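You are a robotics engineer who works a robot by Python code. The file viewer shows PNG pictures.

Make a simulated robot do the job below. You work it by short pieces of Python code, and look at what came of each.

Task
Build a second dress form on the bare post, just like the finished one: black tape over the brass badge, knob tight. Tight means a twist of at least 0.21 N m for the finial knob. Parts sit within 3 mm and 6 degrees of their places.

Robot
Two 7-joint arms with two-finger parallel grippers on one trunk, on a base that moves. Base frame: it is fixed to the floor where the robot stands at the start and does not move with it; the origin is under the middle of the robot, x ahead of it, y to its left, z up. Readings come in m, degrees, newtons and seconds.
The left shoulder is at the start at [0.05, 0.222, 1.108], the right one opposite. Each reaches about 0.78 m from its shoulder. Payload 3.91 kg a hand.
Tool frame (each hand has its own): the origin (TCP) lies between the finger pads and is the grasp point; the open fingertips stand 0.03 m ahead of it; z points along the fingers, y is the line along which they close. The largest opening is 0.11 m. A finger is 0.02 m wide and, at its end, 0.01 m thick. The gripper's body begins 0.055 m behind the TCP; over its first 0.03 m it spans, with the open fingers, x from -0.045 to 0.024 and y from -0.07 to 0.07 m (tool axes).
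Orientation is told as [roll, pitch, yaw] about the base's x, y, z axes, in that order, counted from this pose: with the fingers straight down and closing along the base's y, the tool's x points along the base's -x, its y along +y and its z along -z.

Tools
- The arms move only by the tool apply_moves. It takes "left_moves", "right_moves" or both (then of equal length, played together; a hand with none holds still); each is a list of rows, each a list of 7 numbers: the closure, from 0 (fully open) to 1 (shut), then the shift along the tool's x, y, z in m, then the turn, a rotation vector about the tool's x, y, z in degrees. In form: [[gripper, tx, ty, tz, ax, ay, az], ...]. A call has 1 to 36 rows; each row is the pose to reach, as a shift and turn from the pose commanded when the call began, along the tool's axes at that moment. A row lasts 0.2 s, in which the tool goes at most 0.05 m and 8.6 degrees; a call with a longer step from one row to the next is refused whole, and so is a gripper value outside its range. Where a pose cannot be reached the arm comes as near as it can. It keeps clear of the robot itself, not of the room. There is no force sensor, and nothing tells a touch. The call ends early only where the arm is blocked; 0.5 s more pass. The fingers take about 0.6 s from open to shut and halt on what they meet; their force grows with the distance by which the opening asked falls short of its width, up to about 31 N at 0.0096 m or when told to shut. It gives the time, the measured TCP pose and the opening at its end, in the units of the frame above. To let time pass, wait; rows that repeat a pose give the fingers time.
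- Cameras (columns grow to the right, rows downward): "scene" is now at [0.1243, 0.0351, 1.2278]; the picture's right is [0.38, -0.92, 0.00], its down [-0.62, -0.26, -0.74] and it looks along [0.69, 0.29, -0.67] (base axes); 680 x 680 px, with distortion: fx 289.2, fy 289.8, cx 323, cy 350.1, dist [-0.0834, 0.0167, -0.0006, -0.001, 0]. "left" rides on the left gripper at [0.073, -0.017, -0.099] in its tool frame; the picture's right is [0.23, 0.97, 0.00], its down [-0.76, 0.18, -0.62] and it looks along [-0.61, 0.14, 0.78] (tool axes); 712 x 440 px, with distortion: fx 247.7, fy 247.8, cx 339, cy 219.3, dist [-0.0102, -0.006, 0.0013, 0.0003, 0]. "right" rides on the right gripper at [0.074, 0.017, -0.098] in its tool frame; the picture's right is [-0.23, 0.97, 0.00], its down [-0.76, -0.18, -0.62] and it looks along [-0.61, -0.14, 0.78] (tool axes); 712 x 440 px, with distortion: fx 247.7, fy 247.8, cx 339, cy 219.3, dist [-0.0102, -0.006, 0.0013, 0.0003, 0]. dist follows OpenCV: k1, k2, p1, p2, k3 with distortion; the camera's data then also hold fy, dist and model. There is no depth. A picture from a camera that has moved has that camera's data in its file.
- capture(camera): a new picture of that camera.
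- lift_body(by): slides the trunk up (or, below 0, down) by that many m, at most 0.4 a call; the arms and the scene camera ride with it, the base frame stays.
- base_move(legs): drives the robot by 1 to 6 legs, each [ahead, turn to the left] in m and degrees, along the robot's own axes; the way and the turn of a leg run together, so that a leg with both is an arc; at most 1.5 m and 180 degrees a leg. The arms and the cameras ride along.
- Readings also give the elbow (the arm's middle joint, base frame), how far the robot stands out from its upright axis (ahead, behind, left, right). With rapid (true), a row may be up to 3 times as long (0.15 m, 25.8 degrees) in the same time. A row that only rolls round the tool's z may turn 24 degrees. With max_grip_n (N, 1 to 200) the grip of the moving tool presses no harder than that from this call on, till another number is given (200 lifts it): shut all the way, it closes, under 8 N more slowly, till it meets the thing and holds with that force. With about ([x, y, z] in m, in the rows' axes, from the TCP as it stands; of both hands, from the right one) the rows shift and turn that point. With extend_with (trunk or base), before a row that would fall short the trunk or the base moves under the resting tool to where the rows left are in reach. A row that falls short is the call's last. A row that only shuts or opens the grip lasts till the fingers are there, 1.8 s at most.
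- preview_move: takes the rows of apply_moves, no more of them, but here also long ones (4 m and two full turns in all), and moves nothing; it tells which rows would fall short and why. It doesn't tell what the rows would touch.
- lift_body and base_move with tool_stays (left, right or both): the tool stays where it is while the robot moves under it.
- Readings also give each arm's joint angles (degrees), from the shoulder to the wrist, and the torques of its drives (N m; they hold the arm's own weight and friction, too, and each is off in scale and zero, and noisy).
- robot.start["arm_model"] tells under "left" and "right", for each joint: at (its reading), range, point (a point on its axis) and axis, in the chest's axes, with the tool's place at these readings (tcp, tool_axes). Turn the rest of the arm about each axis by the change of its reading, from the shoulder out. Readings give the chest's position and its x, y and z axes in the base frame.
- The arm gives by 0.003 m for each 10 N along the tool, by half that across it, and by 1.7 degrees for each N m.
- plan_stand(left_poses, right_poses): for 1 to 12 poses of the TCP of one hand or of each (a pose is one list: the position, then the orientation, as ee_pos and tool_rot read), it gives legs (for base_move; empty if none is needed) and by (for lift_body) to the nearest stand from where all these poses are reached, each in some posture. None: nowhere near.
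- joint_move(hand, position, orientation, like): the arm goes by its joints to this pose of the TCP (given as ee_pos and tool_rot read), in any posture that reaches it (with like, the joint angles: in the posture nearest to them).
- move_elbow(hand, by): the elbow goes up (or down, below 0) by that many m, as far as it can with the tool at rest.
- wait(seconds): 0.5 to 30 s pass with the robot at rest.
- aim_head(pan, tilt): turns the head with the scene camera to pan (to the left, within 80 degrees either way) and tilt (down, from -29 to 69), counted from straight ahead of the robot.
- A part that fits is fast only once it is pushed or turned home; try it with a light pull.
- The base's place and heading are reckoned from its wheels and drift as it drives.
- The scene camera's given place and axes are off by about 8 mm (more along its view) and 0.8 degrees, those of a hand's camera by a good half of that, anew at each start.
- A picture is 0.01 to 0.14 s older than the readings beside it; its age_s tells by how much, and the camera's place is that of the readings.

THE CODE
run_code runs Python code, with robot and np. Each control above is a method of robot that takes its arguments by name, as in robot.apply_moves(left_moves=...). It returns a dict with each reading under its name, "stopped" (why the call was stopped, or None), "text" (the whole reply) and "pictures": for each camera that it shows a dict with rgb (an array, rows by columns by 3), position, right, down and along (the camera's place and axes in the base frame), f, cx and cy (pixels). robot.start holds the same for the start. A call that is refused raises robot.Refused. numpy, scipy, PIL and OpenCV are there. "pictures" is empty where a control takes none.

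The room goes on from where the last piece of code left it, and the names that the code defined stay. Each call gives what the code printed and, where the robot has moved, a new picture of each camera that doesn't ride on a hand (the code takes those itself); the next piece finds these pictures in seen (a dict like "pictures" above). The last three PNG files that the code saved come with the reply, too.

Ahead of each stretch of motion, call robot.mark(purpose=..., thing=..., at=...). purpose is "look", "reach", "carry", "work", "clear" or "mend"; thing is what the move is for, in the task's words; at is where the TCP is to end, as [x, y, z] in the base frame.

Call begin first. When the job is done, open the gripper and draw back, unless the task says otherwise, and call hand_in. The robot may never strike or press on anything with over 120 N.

Request:
begin()

```text
The code runs in /workdir/runs/start0.
t: 0.0
left_ee_pos: [0.3623, 0.3413, 1.2158]
left_tool_rot: [0.0, 0.0, 0.0]
left_gripper_width: 0.1102
left_joint angles: [-9.5, 134.0, 32.6, 88.6, 134.7, -105.1, 21.7]
left_joint torques: [6.1, 6.64, 4.8, -2.96, 0.04, 0.08, 0.02]
left_elbow: [0.1028, 0.4304, 1.316]
right_ee_pos: [0.4039, 0.0051, 1.1798]
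right_tool_rot: [0.0, -0.1, 0.0]
right_gripper_width: 0.11
right_joint angles: [115.4, 6.6, -72.9, 72.7, 110.2, -115.2, 74.5]
right_joint torques: [12.12, 2.48, 4.7, -1.99, 0.0, -0.02, -0.19]
right_elbow: [0.3156, -0.2358, 1.2415]
trunk travel left (down, up): [-0.35, 0.132]
robot x, y, heading: [0.0014, 0.0022, -0.0]
stands out: [0.448, 0.293, 0.501, 0.306]
chest position: [0.0001, 0.0001, 1.1087]
chest axes: [[1.0, 0.0, 0.0], [0.0, 1.0, 0.0], [0.0, 0.0, 1.0]]
head pan, tilt: [22.6, 42.0]
at 0 s; pictures: scene
```

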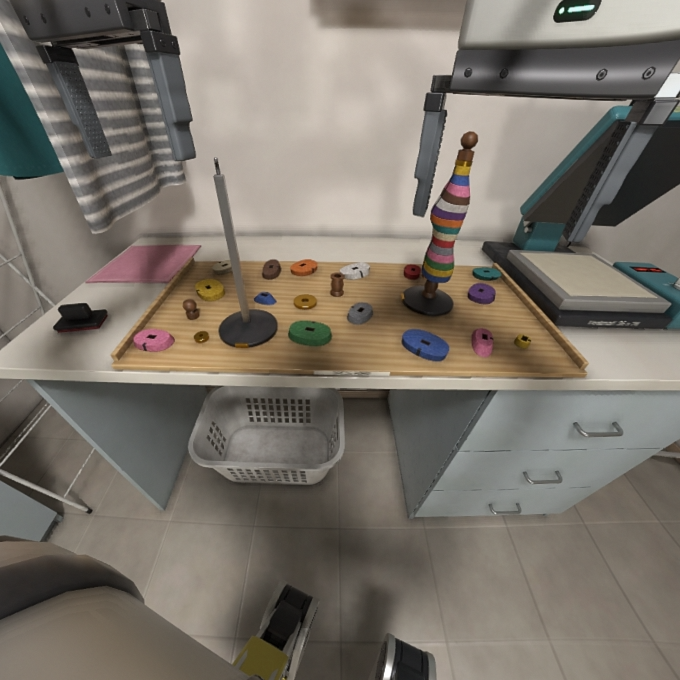

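```python
import numpy as np, cv2
from PIL import Image
print(robot.start.keys())
print(robot.start['arm_model'])
pics={}
for c in ['scene','left','right']:
    r=robot.capture(camera=c)
    p=r['pictures'][c]; pics[c]=p
    print(c,{k:v for k,v in p.items() if k!='rgb'})
print(r['text'])
s=pics['scene']['rgb']
Image.fromarray(s[110:400,40:360]).resize((1280,1160),Image.LANCZOS).save('a.png')
Image.fromarray(s[110:400,320:640]).resize((1280,1160),Image.LANCZOS).save('b.png')
Image.fromarray(np.vstack([pics['left']['rgb'],pics['right']['rgb']])).resize((1424,1760),Image.LANCZOS).save('c.png')
```

```text
dict_keys(['stopped', 'text', 't', 'left_ee_pos', 'left_tool_rot', 'left_gripper_width', 'left_joint angles', 'left_joint torques', 'left_elbow', 'right_ee_pos', 'right_tool_rot', 'right_gripper_width', 'right_joint angles', 'right_joint torques', 'right_elbow', 'trunk travel left (down, up)', 'robot x, y, heading', 'stands out', 'chest position', 'chest axes', 'head pan, tilt', 'pictures', 'arm_model'])
{'left': {'at': [-9.49, 133.98, 32.62, 88.63, 134.67, -105.07, 21.7], 'range': [[-66.0, 170.0], [-23.0, 147.0], [-147.0, 147.0], [2.0, 144.0], [-164.0, 164.0], [-115.0, 115.0], [-172.0, 172.0]], 'point': [[0.05, 0.1578, 0.0], [0.05, 0.2222, 0.0], [0.0602, 0.2865, 0.0611], [0.102, 0.4289, 0.2087], [0.1865, 0.4106, 0.2462], [0.3622, 0.3407, 0.2972], [0.3622, 0.3407, 0.2422]], 'axis': [[0.0, -1.0, 0.0], [0.9863, 0.0, -0.1649], [-0.1145, -0.7196, -0.6849], [0.4318, 0.5848, -0.6867], [-0.8972, 0.357, -0.2601], [-0.3697, -0.9291, 0.0001], [0.0, 0.0001, 1.0]], 'slides': [False, False, False, False, False, False, False], 'tcp': [0.3622, 0.3407, 0.1072], 'tool_axes': [[-1.0, 0.0, 0.0], [0.0, 1.0, -0.0001], [0.0, -0.0001, -1.0]]}, 'right': {'at': [115.35, 6.63, -72.89, 72.73, 110.24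, -115.16, 74.52], 'range': [[-66.0, 170.0], [-23.0, 147.0], [-147.0, 147.0], [2.0, 144.0], [-164.0, 164.0], [-115.0, 115.0], [-172.0, 172.0]], 'point': [[0.05, -0.1578, 0.0], [0.05, -0.2222, 0.0], [0.1301, -0.2325, 0.038], [0.3166, -0.2376, 0.1328], [0.3562, -0.165, 0.1783], [0.4034, 0.0058, 0.2616], [0.4034, 0.0058, 0.2066]], 'axis': [[0.0, -1.0, 0.0], [0.4282, 0.0, -0.9037], [0.8976, -0.1154, 0.4254], [-0.44, -0.2922, 0.8492], [0.2414, 0.8723, 0.4252], [0.9638, -0.2668, 0.0001], [0.0001, 0.0, -1.0]], 'slides': [False, False, False, False, False, False, False], 'tcp': [0.4035, 0.0058, 0.0716], 'tool_axes': [[-1.0, 0.0, -0.0001], [0.0, 1.0, 0.0], [0.0001, 0.0, -1.0]]}}
scene {'position': array([0.1243, 0.0351, 1.2278]), 'right': array([ 0.3848, -0.923 ,  0.    ]), 'down': array([-0.6178, -0.2576, -0.743 ]), 'along': array([ 0.6858,  0.2859, -0.6693]), 'f': 289.2, 'cx': 323.0, 'cy': 350.1, 'fy': 289.8, 'dist': array([-0.0834,  0.0167, -0.0006, -0.001 ,  0.    ]), 'model': 'radial', 'age_s': 0.093}
left {'position': array([0.2889, 0.3225, 1.3148]), 'right': array([-2.268e-01,  9.739e-01, -1.000e-04]), 'down': array([0.7624, 0.1776, 0.6223]), 'along': array([ 0.6061,  0.1411, -0.7828]), 'f': 247.7, 'cx': 339.0, 'cy': 219.3, 'fy': 247.8, 'dist': array([-0.0102, -0.006 ,  0.0013,  0.0003,  0.    ]), 'model': 'radial', 'age_s': 0.079}
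right {'position': array([0.3313, 0.0224, 1.278 ]), 'right': array([ 2.272e-01,  9.739e-01, -2.000e-04]), 'down': array([ 0.7607, -0.1772,  0.6244]), 'along': array([ 0.608 , -0.142 , -0.7811]), 'f': 247.7, 'cx': 339.0, 'cy': 219.3, 'fy': 247.8, 'dist': array([-0.0102, -0.006 ,  0.0013,  0.0003,  0.    ]), 'model': 'radial', 'age_s': 0.09}
taken
at 0 s; pictures: a.png, b.png, c.png
```

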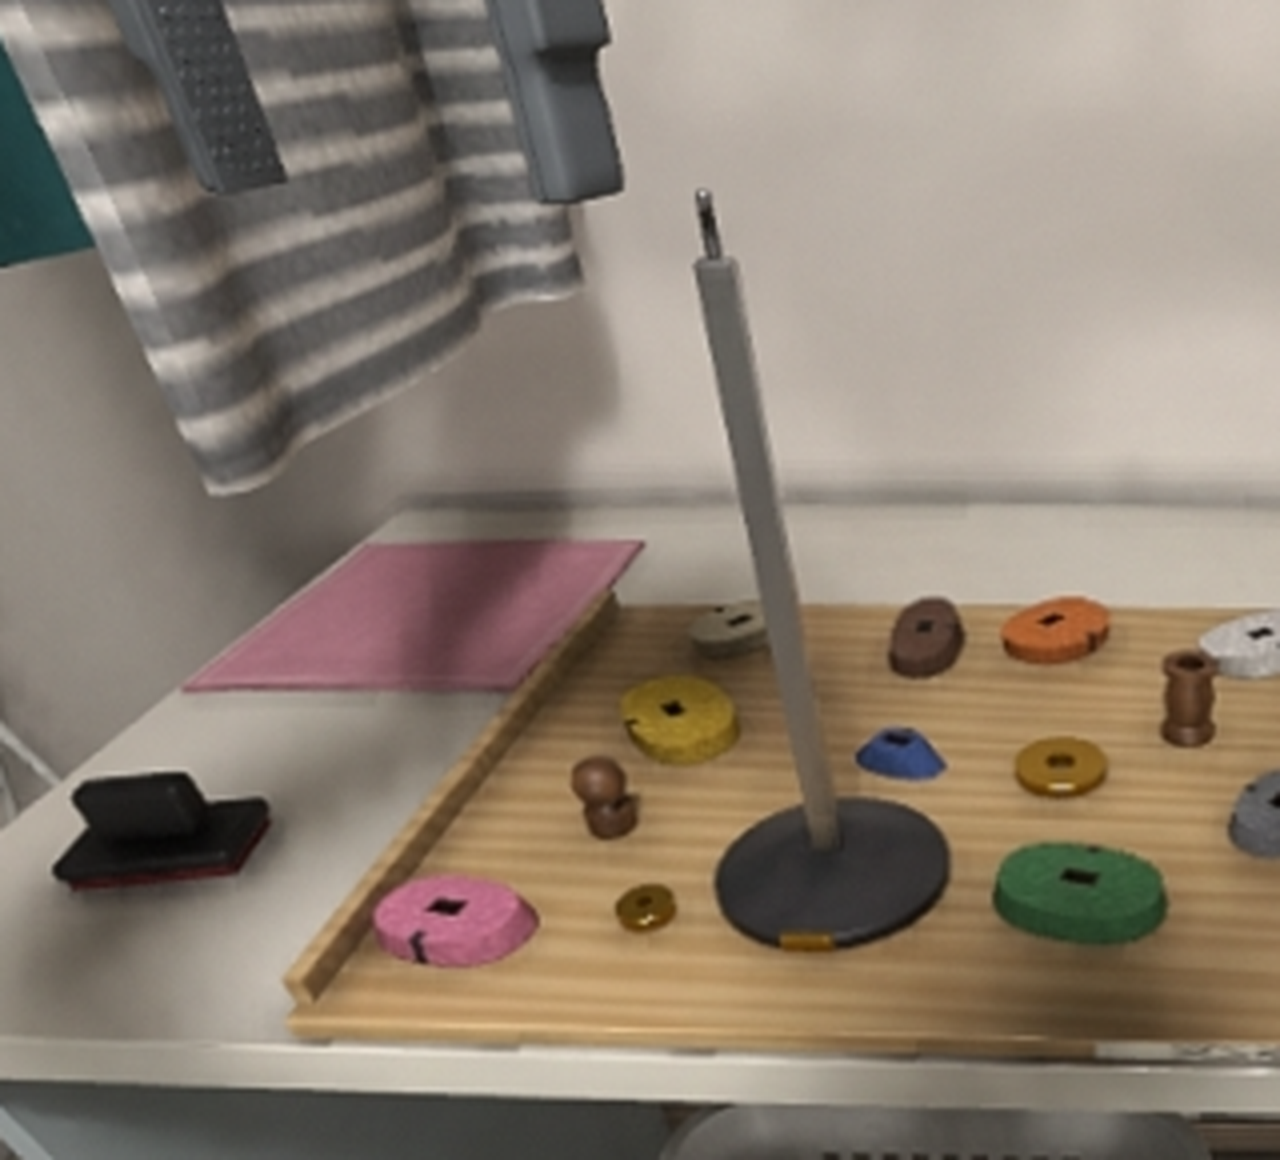

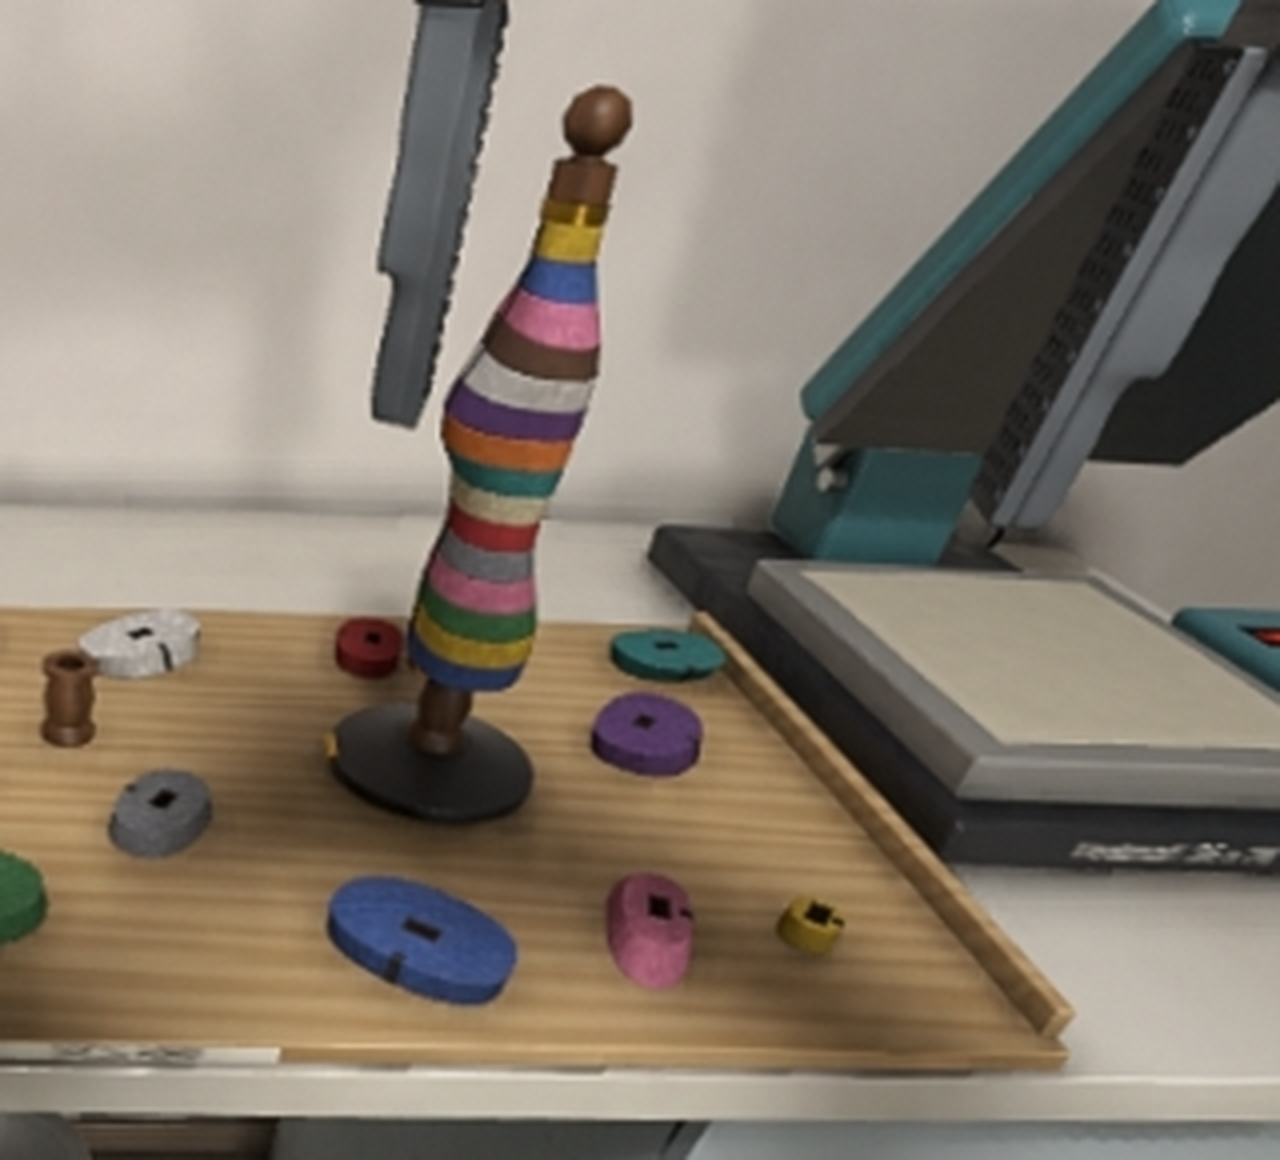

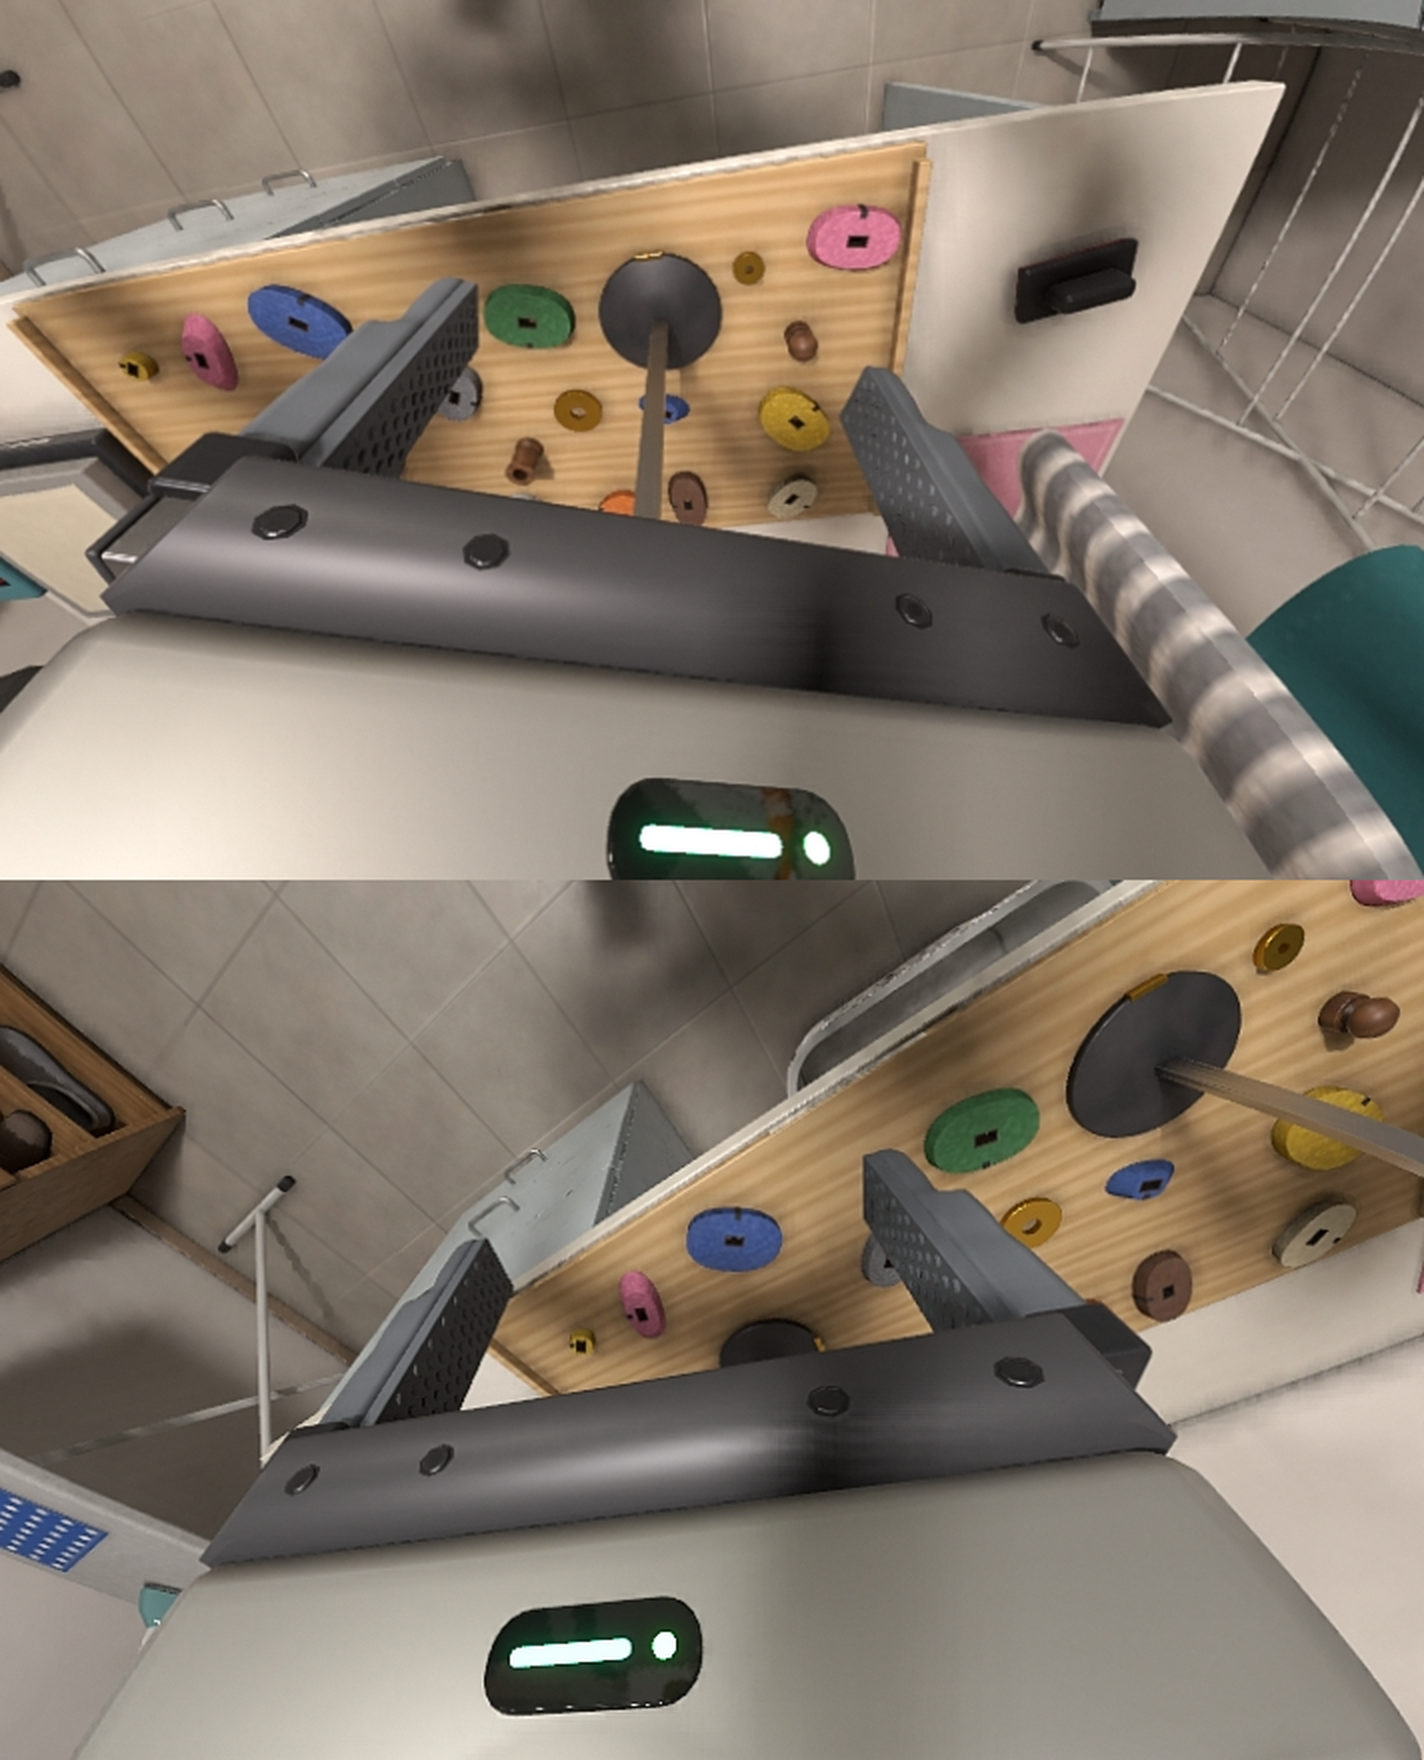

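```python
from scipy.spatial.transform import Rotation as Rot
from scipy.optimize import least_squares
np.set_printoptions(precision=4,suppress=True,linewidth=160)
def camR(p):
    R=np.array([p['right'],p['down'],p['along']]).T
    u,s,vt=np.linalg.svd(R); return u@vt
def Kof(p): return np.array([[p['f'],0,p['cx']],[0,p['fy'],p['cy']],[0,0,1.]])
def proj(p,X):
    X=np.atleast_2d(np.array(X,float)); Xc=(X-p['position'])@camR(p)
    x=Xc[:,0]/Xc[:,2]; y=Xc[:,1]/Xc[:,2]; k1,k2,p1,p2,k3=p['dist']; r2=x*x+y*y
    d=1+k1*r2+k2*r2*r2+k3*r2**3
    xd=x*d+2*p1*x*y+p2*(r2+2*x*x); yd=y*d+p1*(r2+2*y*y)+2*p2*x*y
    return np.c_[p['f']*xd+p['cx'],p['fy']*yd+p['cy']]
def ray(p,uv):
    uv=np.array(uv,float).reshape(-1,1,2)
    n=cv2.undistortPointsIter(uv,Kof(p),np.array(p['dist']),None,None,(3,50,1e-10)).reshape(-1,2)
    d=np.c_[n,np.ones(len(n))]@camR(p).T
    return d/np.linalg.norm(d,axis=1)[:,None]
def onz(p,uv,z):
    d=ray(p,uv); t=(z-p['position'][2])/d[:,2]; return p['position']+d*t[:,None]
def tri(obs):
    A=np.zeros((3,3));b=np.zeros(3)
    for p,uv in obs:
        d=ray(p,uv)[0];M=np.eye(3)-np.outer(d,d);A+=M;b+=M@p['position']
    X=np.linalg.solve(A,b); return X,[np.round(proj(p,X)[0]-uv,1) for p,uv in obs]
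def crop(p,u0,v0,u1,v1,k,name=None,grid=True,gain=1.0):
    im=p['rgb'] if isinstance(p,dict) else p
    c=im[v0:v1,u0:u1]
    c=cv2.resize(c,None,fx=k,fy=k,interpolation=cv2.INTER_CUBIC)
    if gain!=1: c=(255*(c/255.)**(1/gain)).astype(np.uint8)
    c=np.ascontiguousarray(c)
    if grid:
        st=10 if k>=6 else 20
        for u in range((u0//st+1)*st,u1,st):
            x=int((u-u0+.5)*k); cv2.line(c,(x,0),(x,8),(255,255,0),1); cv2.putText(c,str(u),(x-12,20),0,.4,(255,255,0),1)
        for v in range((v0//st+1)*st,v1,st):
            y=int((v-v0+.5)*k); cv2.line(c,(0,y),(8,y),(255,255,0),1); cv2.putText(c,str(v),(10,y+4),0,.4,(255,255,0),1)
    if name: Image.fromarray(c).save(name)
    return c
S0,L0,R0=pics['scene'],pics['left'],pics['right']
def sa(x,y): return (40+(x+.5)/4-.5,110+(y+.5)/4-.5)
def sb(x,y): return (320+(x+.5)/4-.5,110+(y+.5)/4-.5)
def lc(x,y): return ((x+.5)/2-.5,(y+.5)/2-.5)
def rc(x,y): return ((x+.5)/2-.5,(y-880+.5)/2-.5)
pts={'green':[(S0,sa(1080,877)),(L0,lc(528,322)),(R0,rc(986,1137))],
'blue':[(S0,sb(423,928)),(L0,lc(298,322)),(R0,rc(734,1241))],
'pinkS':[(S0,sb(659,907)),(L0,lc(201,360)),(R0,rc(640,1315))],
'yelS':[(S0,sb(820,913)),(L0,lc(133,369)),(R0,rc(581,1346))],
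'brown':[(S0,sa(925,626)),(L0,lc(688,505)),(R0,rc(1168,1292))],
'beige':[(S0,sa(740,621)),(L0,lc(795,498)),(R0,rc(1319,1237))],
'washer':[(S0,sa(1060,761)),(L0,lc(578,412)),(R0,rc(1032,1224))],
'cap':[(S0,sa(645,903)),(L0,lc(749,269)),(R0,rc(1283,947))],
'badge':[(S0,sa(806,940)),(L0,lc(648,256)),(R0,rc(1147,986))],
'blueS':[(S0,sa(899,738)),(R0,rc(1150,1185))],
'pinkB':[(S0,sa(447,906)),(L0,lc(857,241))],
'yelB':[(S0,sa(672,708)),(L0,lc(797,422))],
}
for k,o in pts.items(): print(k,*tri(o))
crop(S0,195,145,245,215,14,'a.png'); crop(S0,410,120,500,320,7,'b.png',gain=1.3)
```

```text
green [0.5159 0.2292 0.8865] [array([-1.5,  1.1]), array([-1.2, -0.6]), array([0.2, 2.2])]
blue [0.5628 0.0189 0.8875] [array([-2.1,  0.9]), array([-1.3, -0.7]), array([-0.4,  1.8])]
pinkS [ 0.6277 -0.0872  0.8854] [array([-1.4,  0.6]), array([-0.7, -1.3]), array([-0.2,  1.9])]
yelS [ 0.6546 -0.1618  0.8851] [array([-2.3,  0.6]), array([-0.7, -1.4]), array([-0.7,  2.1])]
brown [0.7172 0.432  0.887 ] [array([-0.8,  1.3]), array([-0.9, -0.5]), array([1.4, 2.2])]
beige [0.681  0.5564 0.8846] [array([-1.6,  1.5]), array([-1.6,  0.3]), array([1.2, 1.8])]
washer [0.6108 0.2849 0.8818] [array([-1.3,  1.3]), array([-1.1, -0.8]), array([0.8, 2.5])]
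cap [0.4247 0.4159 0.8808] [array([-0.8,  1.2]), array([-1.1, -0.1]), array([1.5, 1.6])]
badge [0.4325 0.3275 0.8814] [array([-0.7,  0.9]), array([-0.8, -0.6]), array([0.9, 1.9])]
blueS [0.5752 0.359  0.9017] [array([0.4, 0.3]), array([ 1., -0.])]
pinkB [0.3796 0.495  0.8907] [array([-0.8,  0.3]), array([-0.8,  0.7])]
yelB [0.5684 0.5157 0.8903] [array([-0.9,  0.5]), array([-0.8,  0.7])]
at 0 s; pictures: a.png, b.png
```

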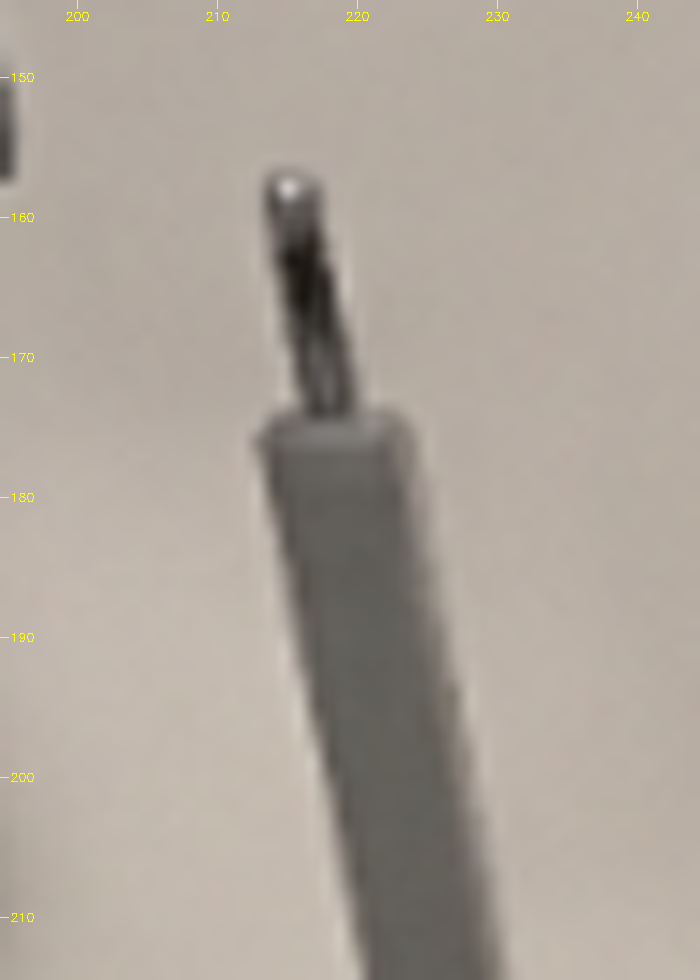

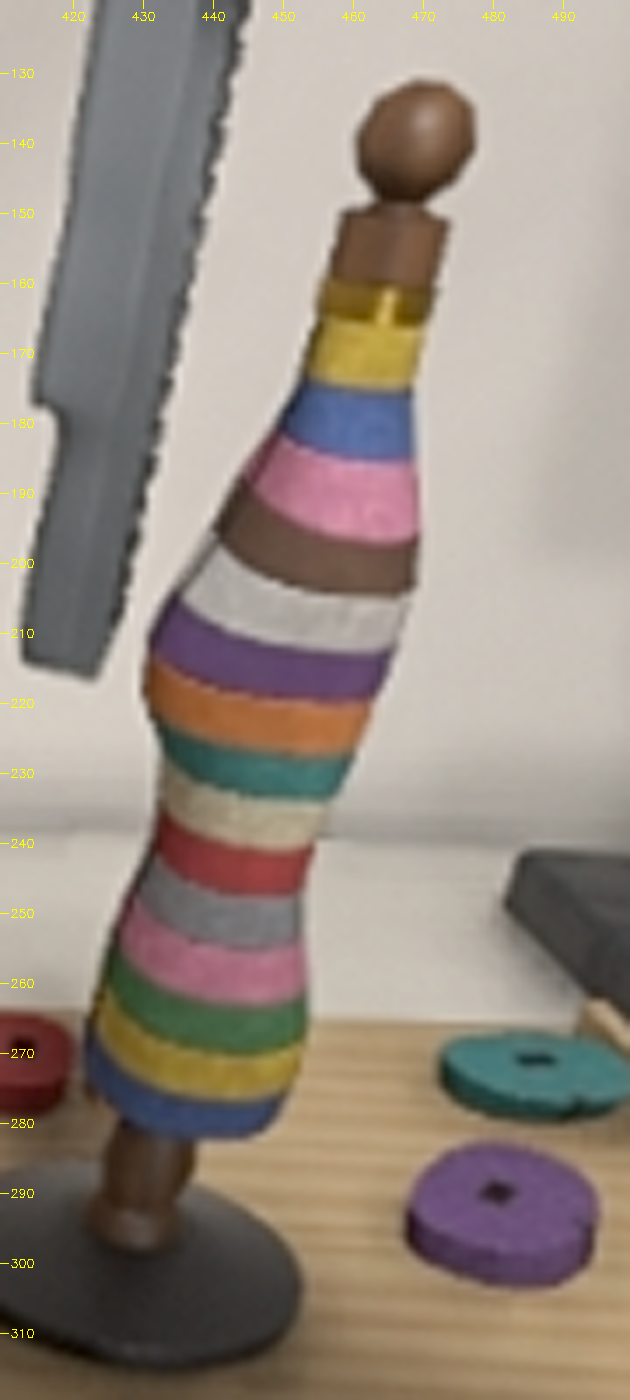

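```python
print('post foot',tri([(S0,sa(824,845)),(L0,lc(660,320)),(R0,rc(1165,1070))]))
def height_on(p,uv,xy):
    d=ray(p,uv)[0]; o=p['position']; t=np.dot(np.array(xy)-o[:2],d[:2])/np.dot(d[:2],d[:2]); return o+t*d
P=tri([(S0,sa(824,845)),(L0,lc(660,320)),(R0,rc(1165,1070))])[0]
for uv in [(215.3,156.5),(218,175)]: print(height_on(S0,uv,P[:2]))
F=onz(S0,(429,295),0.886)[0]; print('form',F)
for uv in [(470,131),(466.5,149),(464,160),(463,165),(461,174.5),(459,184),(437,270)]: print(uv,height_on(S0,uv,F[:2]))
def ortho(p,x0,x1,y0,y1,z,res):
    xs=np.arange(x1,x0,-res); ys=np.arange(y1,y0,-res)
    Y,X=np.meshgrid(ys,xs); uv=proj(p,np.c_[X.ravel(),Y.ravel(),np.full(X.size,z)]).astype(np.float32)
    return cv2.remap(p['rgb'],uv[:,0].reshape(X.shape),uv[:,1].reshape(X.shape),cv2.INTER_CUBIC)
o=ortho(S0,0.28,1.0,-0.3,0.7,0.887,0.0007); Image.fromarray(o).save('a.png')
o=ortho(L0,0.28,1.0,-0.3,0.7,0.887,0.0007); Image.fromarray(o).save('b.png')
o=ortho(R0,0.28,1.0,-0.3,0.7,0.887,0.0007); Image.fromarray(o).save('c.png')
```

```text
post foot (array([0.4863, 0.3498, 0.8917]), [array([0.2, 1.1]), array([-0.6,  0.8]), array([ 1.8, -0.5])])
[0.4893 0.3463 1.1713]
[0.4886 0.3472 1.1483]
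form [0.7404 0.0299 0.886 ]
(470, 131) [0.7404 0.0314 1.1971]
(466.5, 149) [0.7404 0.0299 1.1715]
(464, 160) [0.7404 0.0296 1.155 ]
(463, 165) [0.7404 0.0292 1.1474]
(461, 174.5) [0.7404 0.0286 1.1325]
(459, 184) [0.7404 0.0279 1.1171]
(437, 270) [0.7403 0.0273 0.9485]
at 0 s; pictures: a.png, b.png, c.png
```

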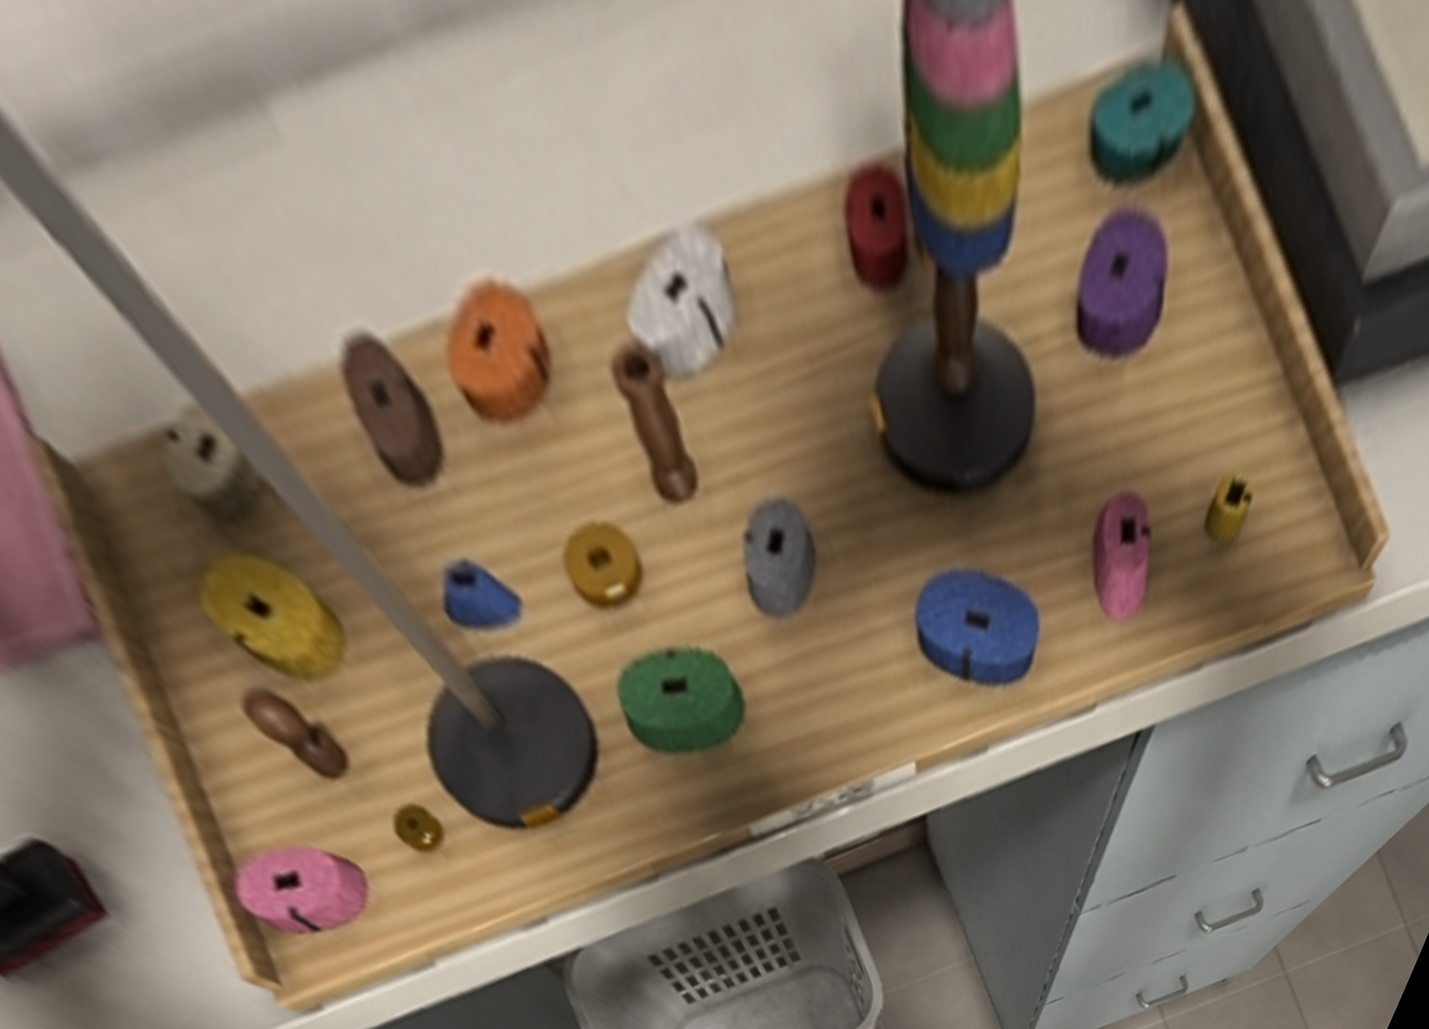

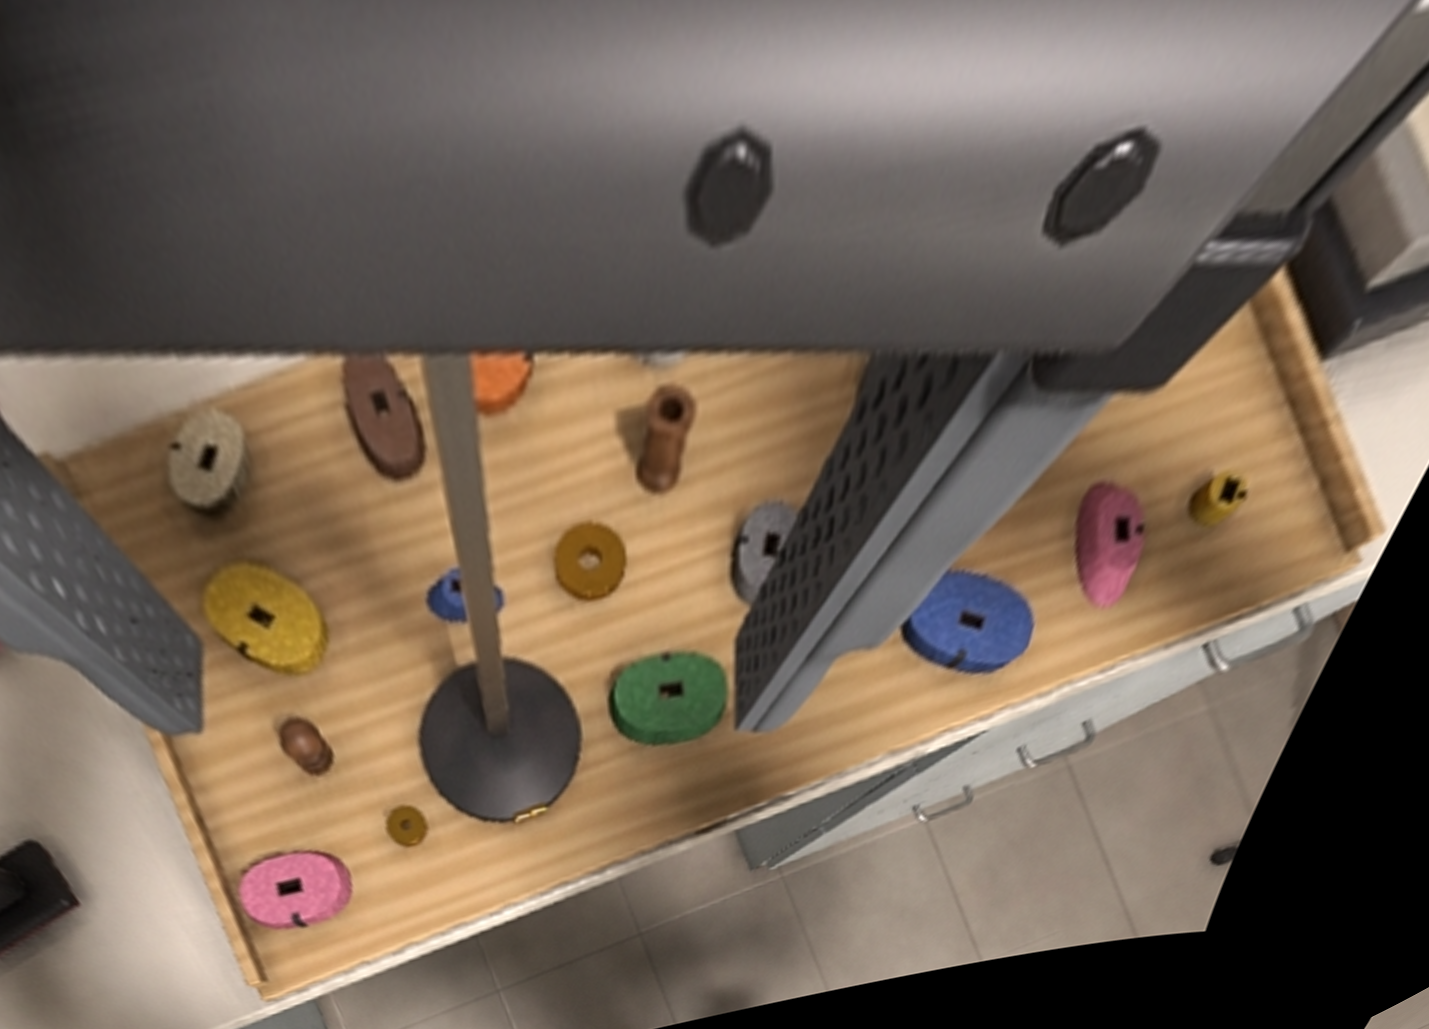

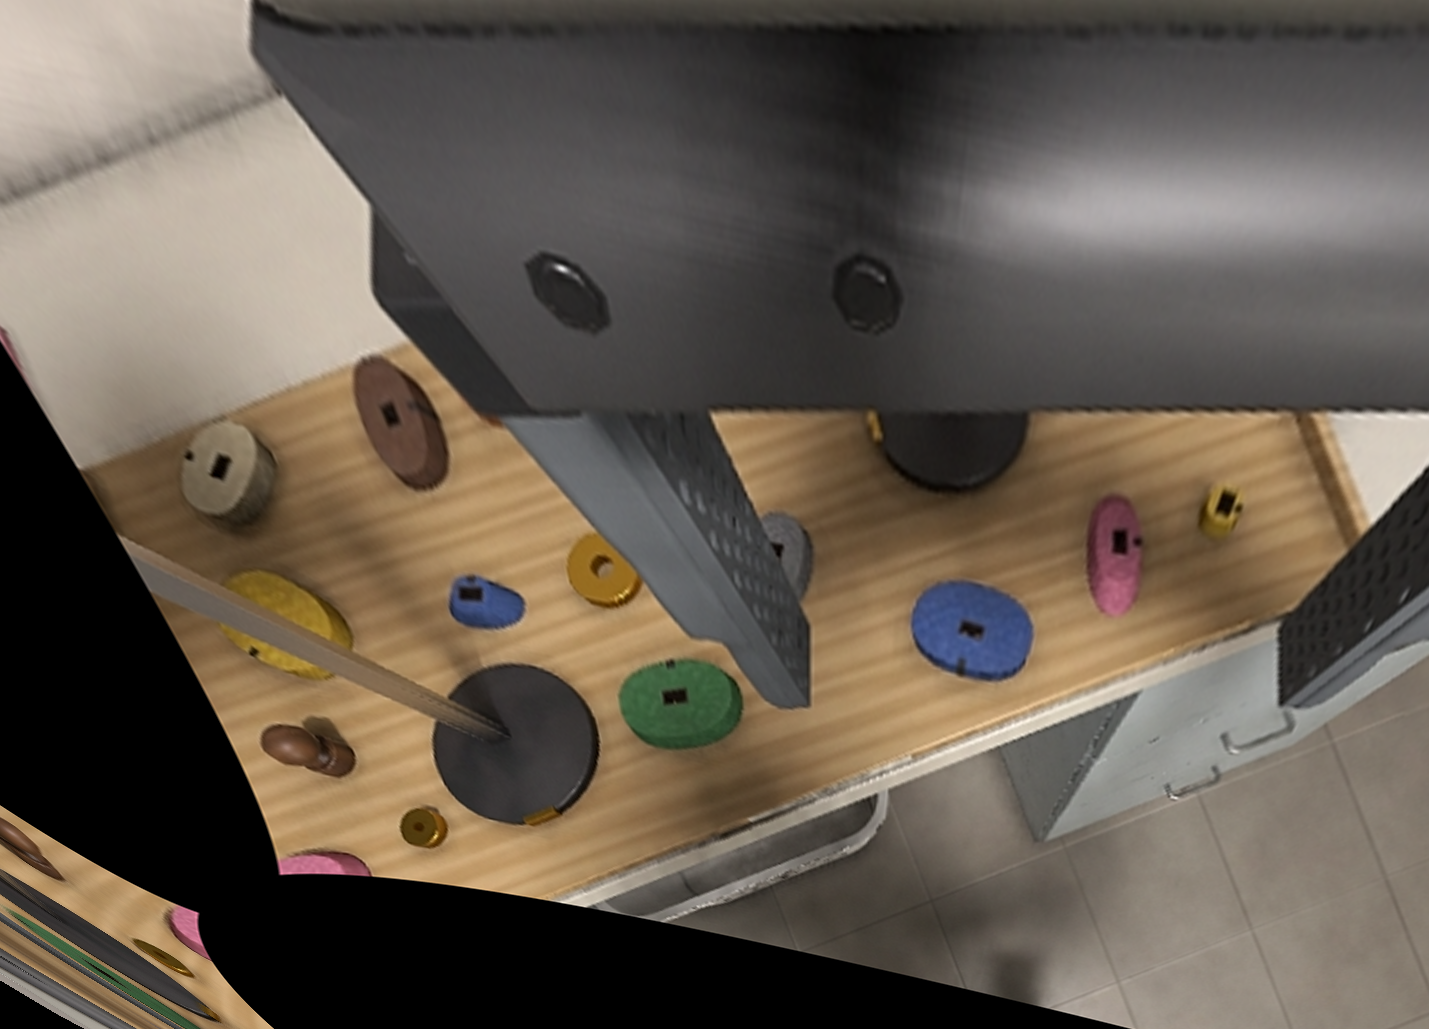

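```python
e=onz(S0,[(120,381),(340,384),(580,389)],0.862); print('desk edge',e)
e=onz(S0,[sa(293,1015),sb(1065,1052),sa(618,605),sb(690,628)],0.872); print('tray',e)
d=e[1]-e[0]; ang=np.degrees(np.arctan2(d[0],-d[1])); print(ang)
U=np.array([np.cos(np.radians(ang)),np.sin(np.radians(ang)),0]);V=np.array([-U[1],U[0],0])
def uvz(X): X=np.atleast_2d(X); return np.c_[X@U,X@V,X[:,2]]
print('tray uv',uvz(e))
print('desk edge',uvz(onz(S0,[(120,379),(340,379),(580,381)],0.862)))
print('floor',uvz(onz(S0,[(165,511),(414,517),(565,513),(235,484),(315,484)],0.0)))
print('wheels',onz(S0,[(295,586),(318,600),(390,636),(432,652)],0.1))
print('basket rim',uvz(onz(S0,[(195,458),(270,470),(338,462)],0.27)))
crop(S0,150,380,520,680,3,'a.png',gain=1.3)
crop(S0,395,240,465,325,12,'b.png',gain=1.5)
crop(S0,315,255,385,330,12,'c.png',gain=1.2)
```

```text
desk edge [[ 0.2878  0.488   0.862 ]
 [ 0.4319  0.1325  0.862 ]
 [ 0.5779 -0.2614  0.862 ]]
tray [[ 0.3084  0.5257  0.872 ]
 [ 0.615  -0.2739  0.872 ]
 [ 0.7004  0.6787  0.872 ]
 [ 1.0015 -0.1218  0.872 ]]
20.982430272950484
tray uv [[ 0.4762  0.3804  0.872 ]
 [ 0.4762 -0.476   0.872 ]
 [ 0.897   0.3829  0.872 ]
 [ 0.8915 -0.4723  0.872 ]]
desk edge [[ 0.448   0.3552  0.862 ]
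 [ 0.462  -0.0311  0.862 ]
 [ 0.4648 -0.4633  0.862 ]]
floor [[ 0.5024  0.6373  0.    ]
 [ 0.5167 -0.3613  0.    ]
 [ 0.5224 -0.9951  0.    ]
 [ 0.6292  0.3775  0.    ]
 [ 0.643   0.0367  0.    ]]
wheels [[ 0.2232  0.1711  0.1   ]
 [ 0.2181  0.09    0.1   ]
 [ 0.2177 -0.1367  0.1   ]
 [ 0.2271 -0.2561  0.1   ]]
basket rim [[ 0.6041  0.4585  0.27  ]
 [ 0.573   0.1827  0.27  ]
 [ 0.6098 -0.0505  0.27  ]]
at 0 s; pictures: a.png, b.png, c.png
```

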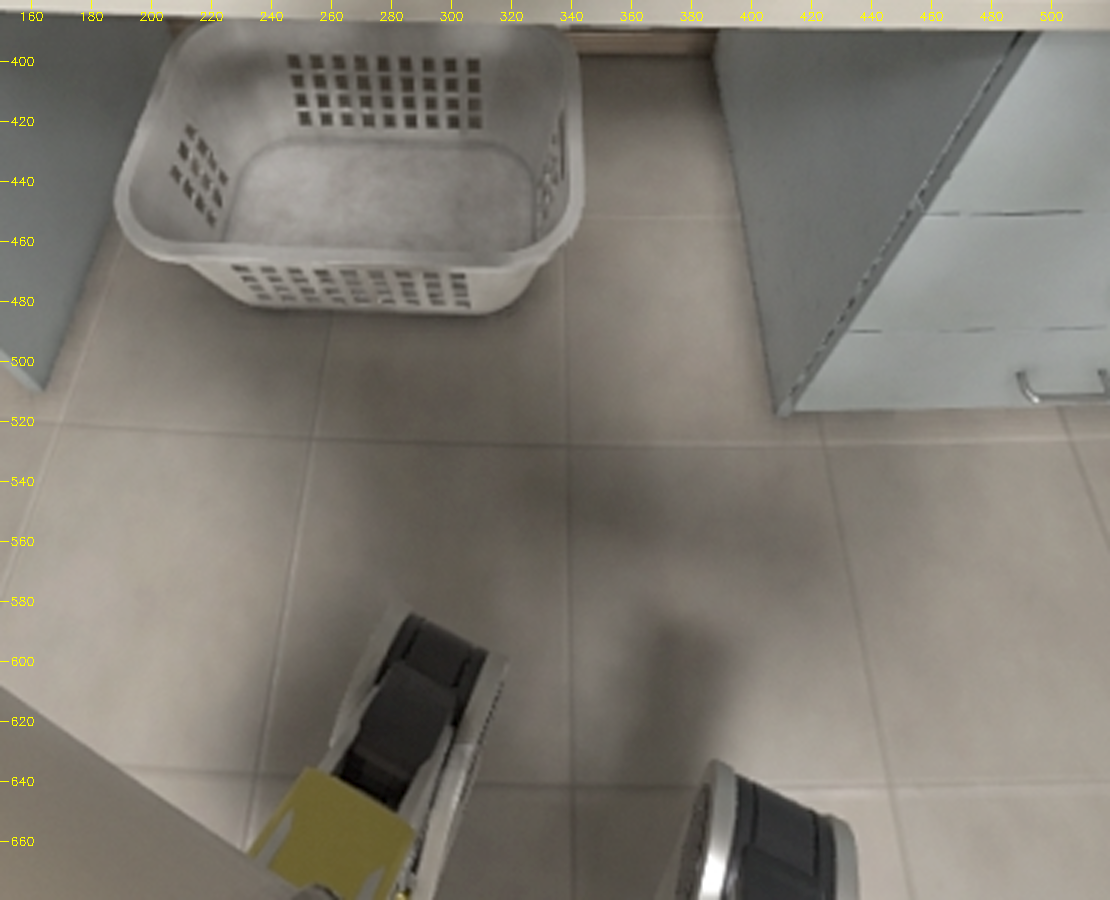

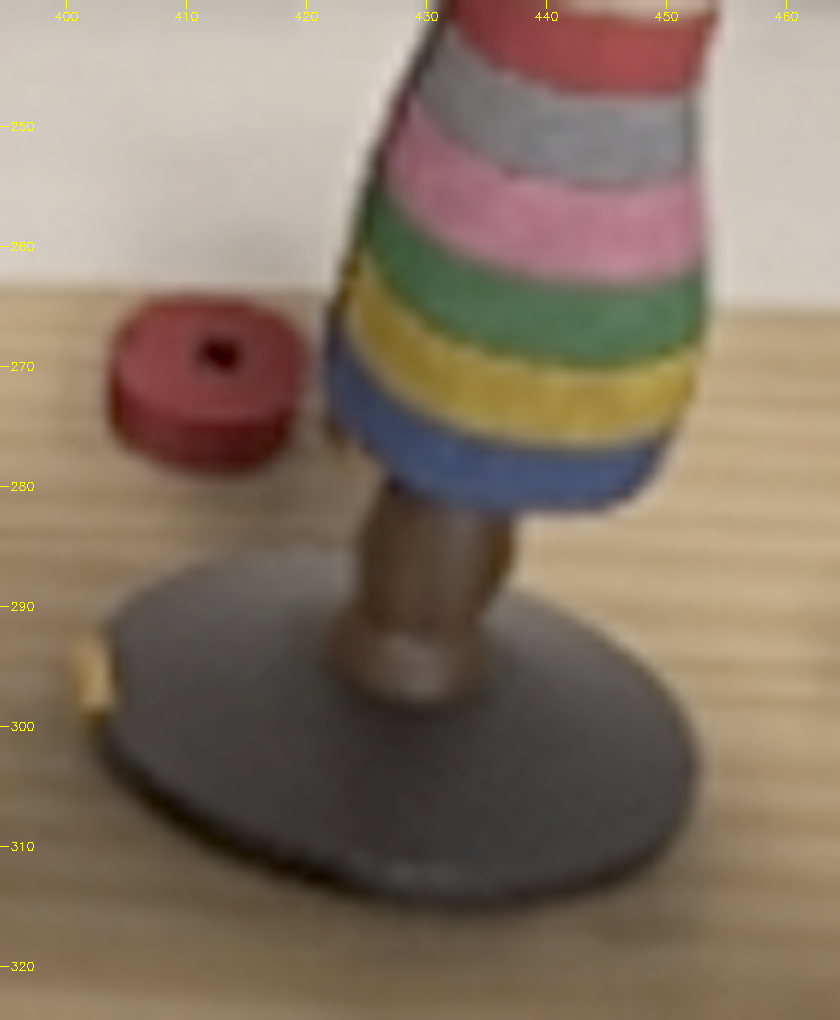

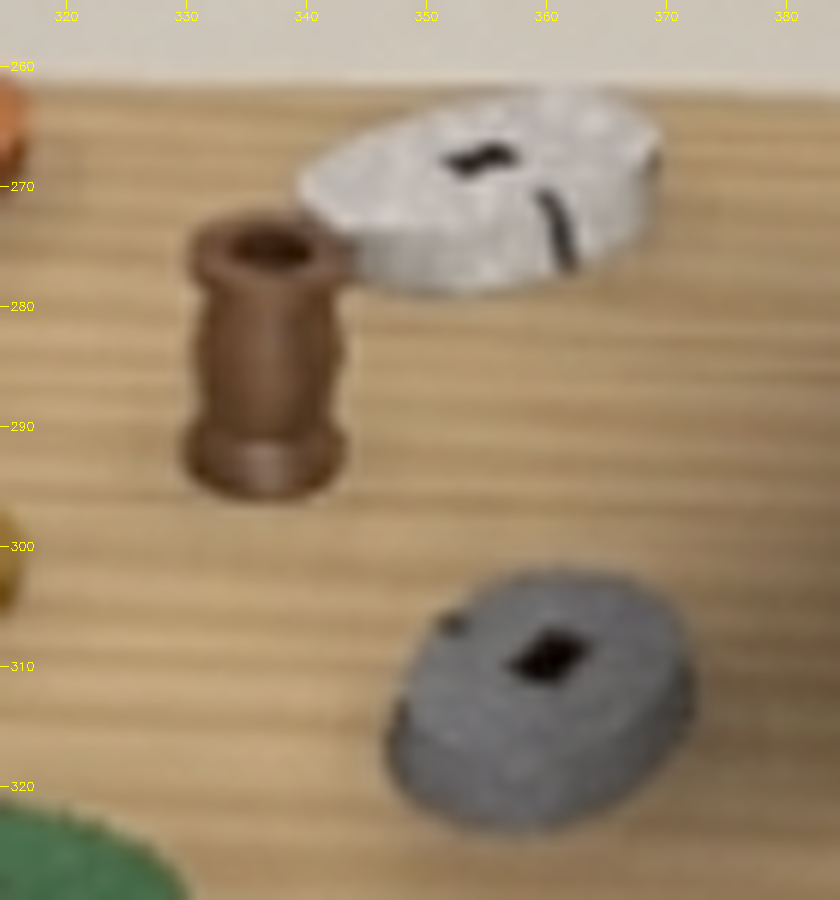

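```python
import time, os
print(os.cpu_count())
AM=robot.start['arm_model']
def rodr(a,t):
    a=np.asarray(a,float);a=a/np.linalg.norm(a);K=np.array([[0,-a[2],a[1]],[a[2],0,-a[0]],[-a[1],a[0],0]])
    return np.eye(3)+np.sin(t)*K+(1-np.cos(t))*K@K
def fk(h,q):
    m=AM[h];R=np.eye(3);t=np.zeros(3);pts=[];axs=[]
    for i in range(7):
        p=np.array(m['point'][i]);a=np.array(m['axis'][i])
        pts.append(R@p+t);axs.append(R@a)
        Ri=rodr(a,np.radians(q[i]-m['at'][i]));t=t+R@(p-Ri@p);R=R@Ri
    return R@np.array(m['tcp'])+t,R@np.array(m['tool_axes']).T,np.array(pts),np.array(axs)
for h in ['left','right']:
    p,R,pts_,ax=fk(h,np.zeros(7)); print(h,p,'\n',R,'\n',pts_,'\n',ax)
try:
    import numba; print('numba',numba.__version__)
except Exception as e: print(e)
import shutil; print(shutil.which('gcc'),shutil.which('cc'))
print(robot.preview_move(left_moves=[[0,-0.15,-0.1,0.2,0,0,0]]))
```

```text
2
left [ 0.0501  0.2221 -0.7756] 
 [[-1.     -0.0001 -0.0002]
 [-0.0001  1.     -0.0001]
 [ 0.0002 -0.0001 -1.    ]] 
 [[ 0.05    0.1578  0.    ]
 [ 0.05    0.2222  0.    ]
 [ 0.05    0.2221 -0.0893]
 [ 0.07    0.2221 -0.2976]
 [ 0.05    0.2221 -0.3897]
 [ 0.0501  0.2221 -0.5856]
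 [ 0.0501  0.2221 -0.6406]] 
 [[ 0.     -1.      0.    ]
 [ 1.      0.     -0.    ]
 [ 0.      0.      1.    ]
 [ 0.0001 -1.      0.0001]
 [ 0.0001  0.0001  1.    ]
 [ 0.0001 -1.      0.0001]
 [ 0.0002  0.0001  1.    ]]
right [ 0.0501 -0.222  -0.7756] 
 [[-1.      0.0001  0.0001]
 [ 0.0001  1.      0.0001]
 [-0.0001  0.0001 -1.    ]] 
 [[ 0.05   -0.1578  0.    ]
 [ 0.05   -0.2222  0.    ]
 [ 0.05   -0.2222 -0.0893]
 [ 0.07   -0.2221 -0.2976]
 [ 0.05   -0.2221 -0.3898]
 [ 0.05   -0.222  -0.5856]
 [ 0.05   -0.222  -0.6406]] 
 [[ 0.     -1.      0.    ]
 [-1.      0.     -0.0001]
 [ 0.0001  0.0001 -1.    ]
 [ 0.0001 -1.0001 -0.0001]
 [ 0.0001  0.0001 -1.    ]
 [ 0.     -1.     -0.0001]
 [ 0.0001  0.0001 -1.    ]]
No module named 'numba'
None None
{'stopped': None, 'text': 'every row is in reach', 'every row is in reach': '', 'pictures': {}}
at 0 s; pictures: scene
```

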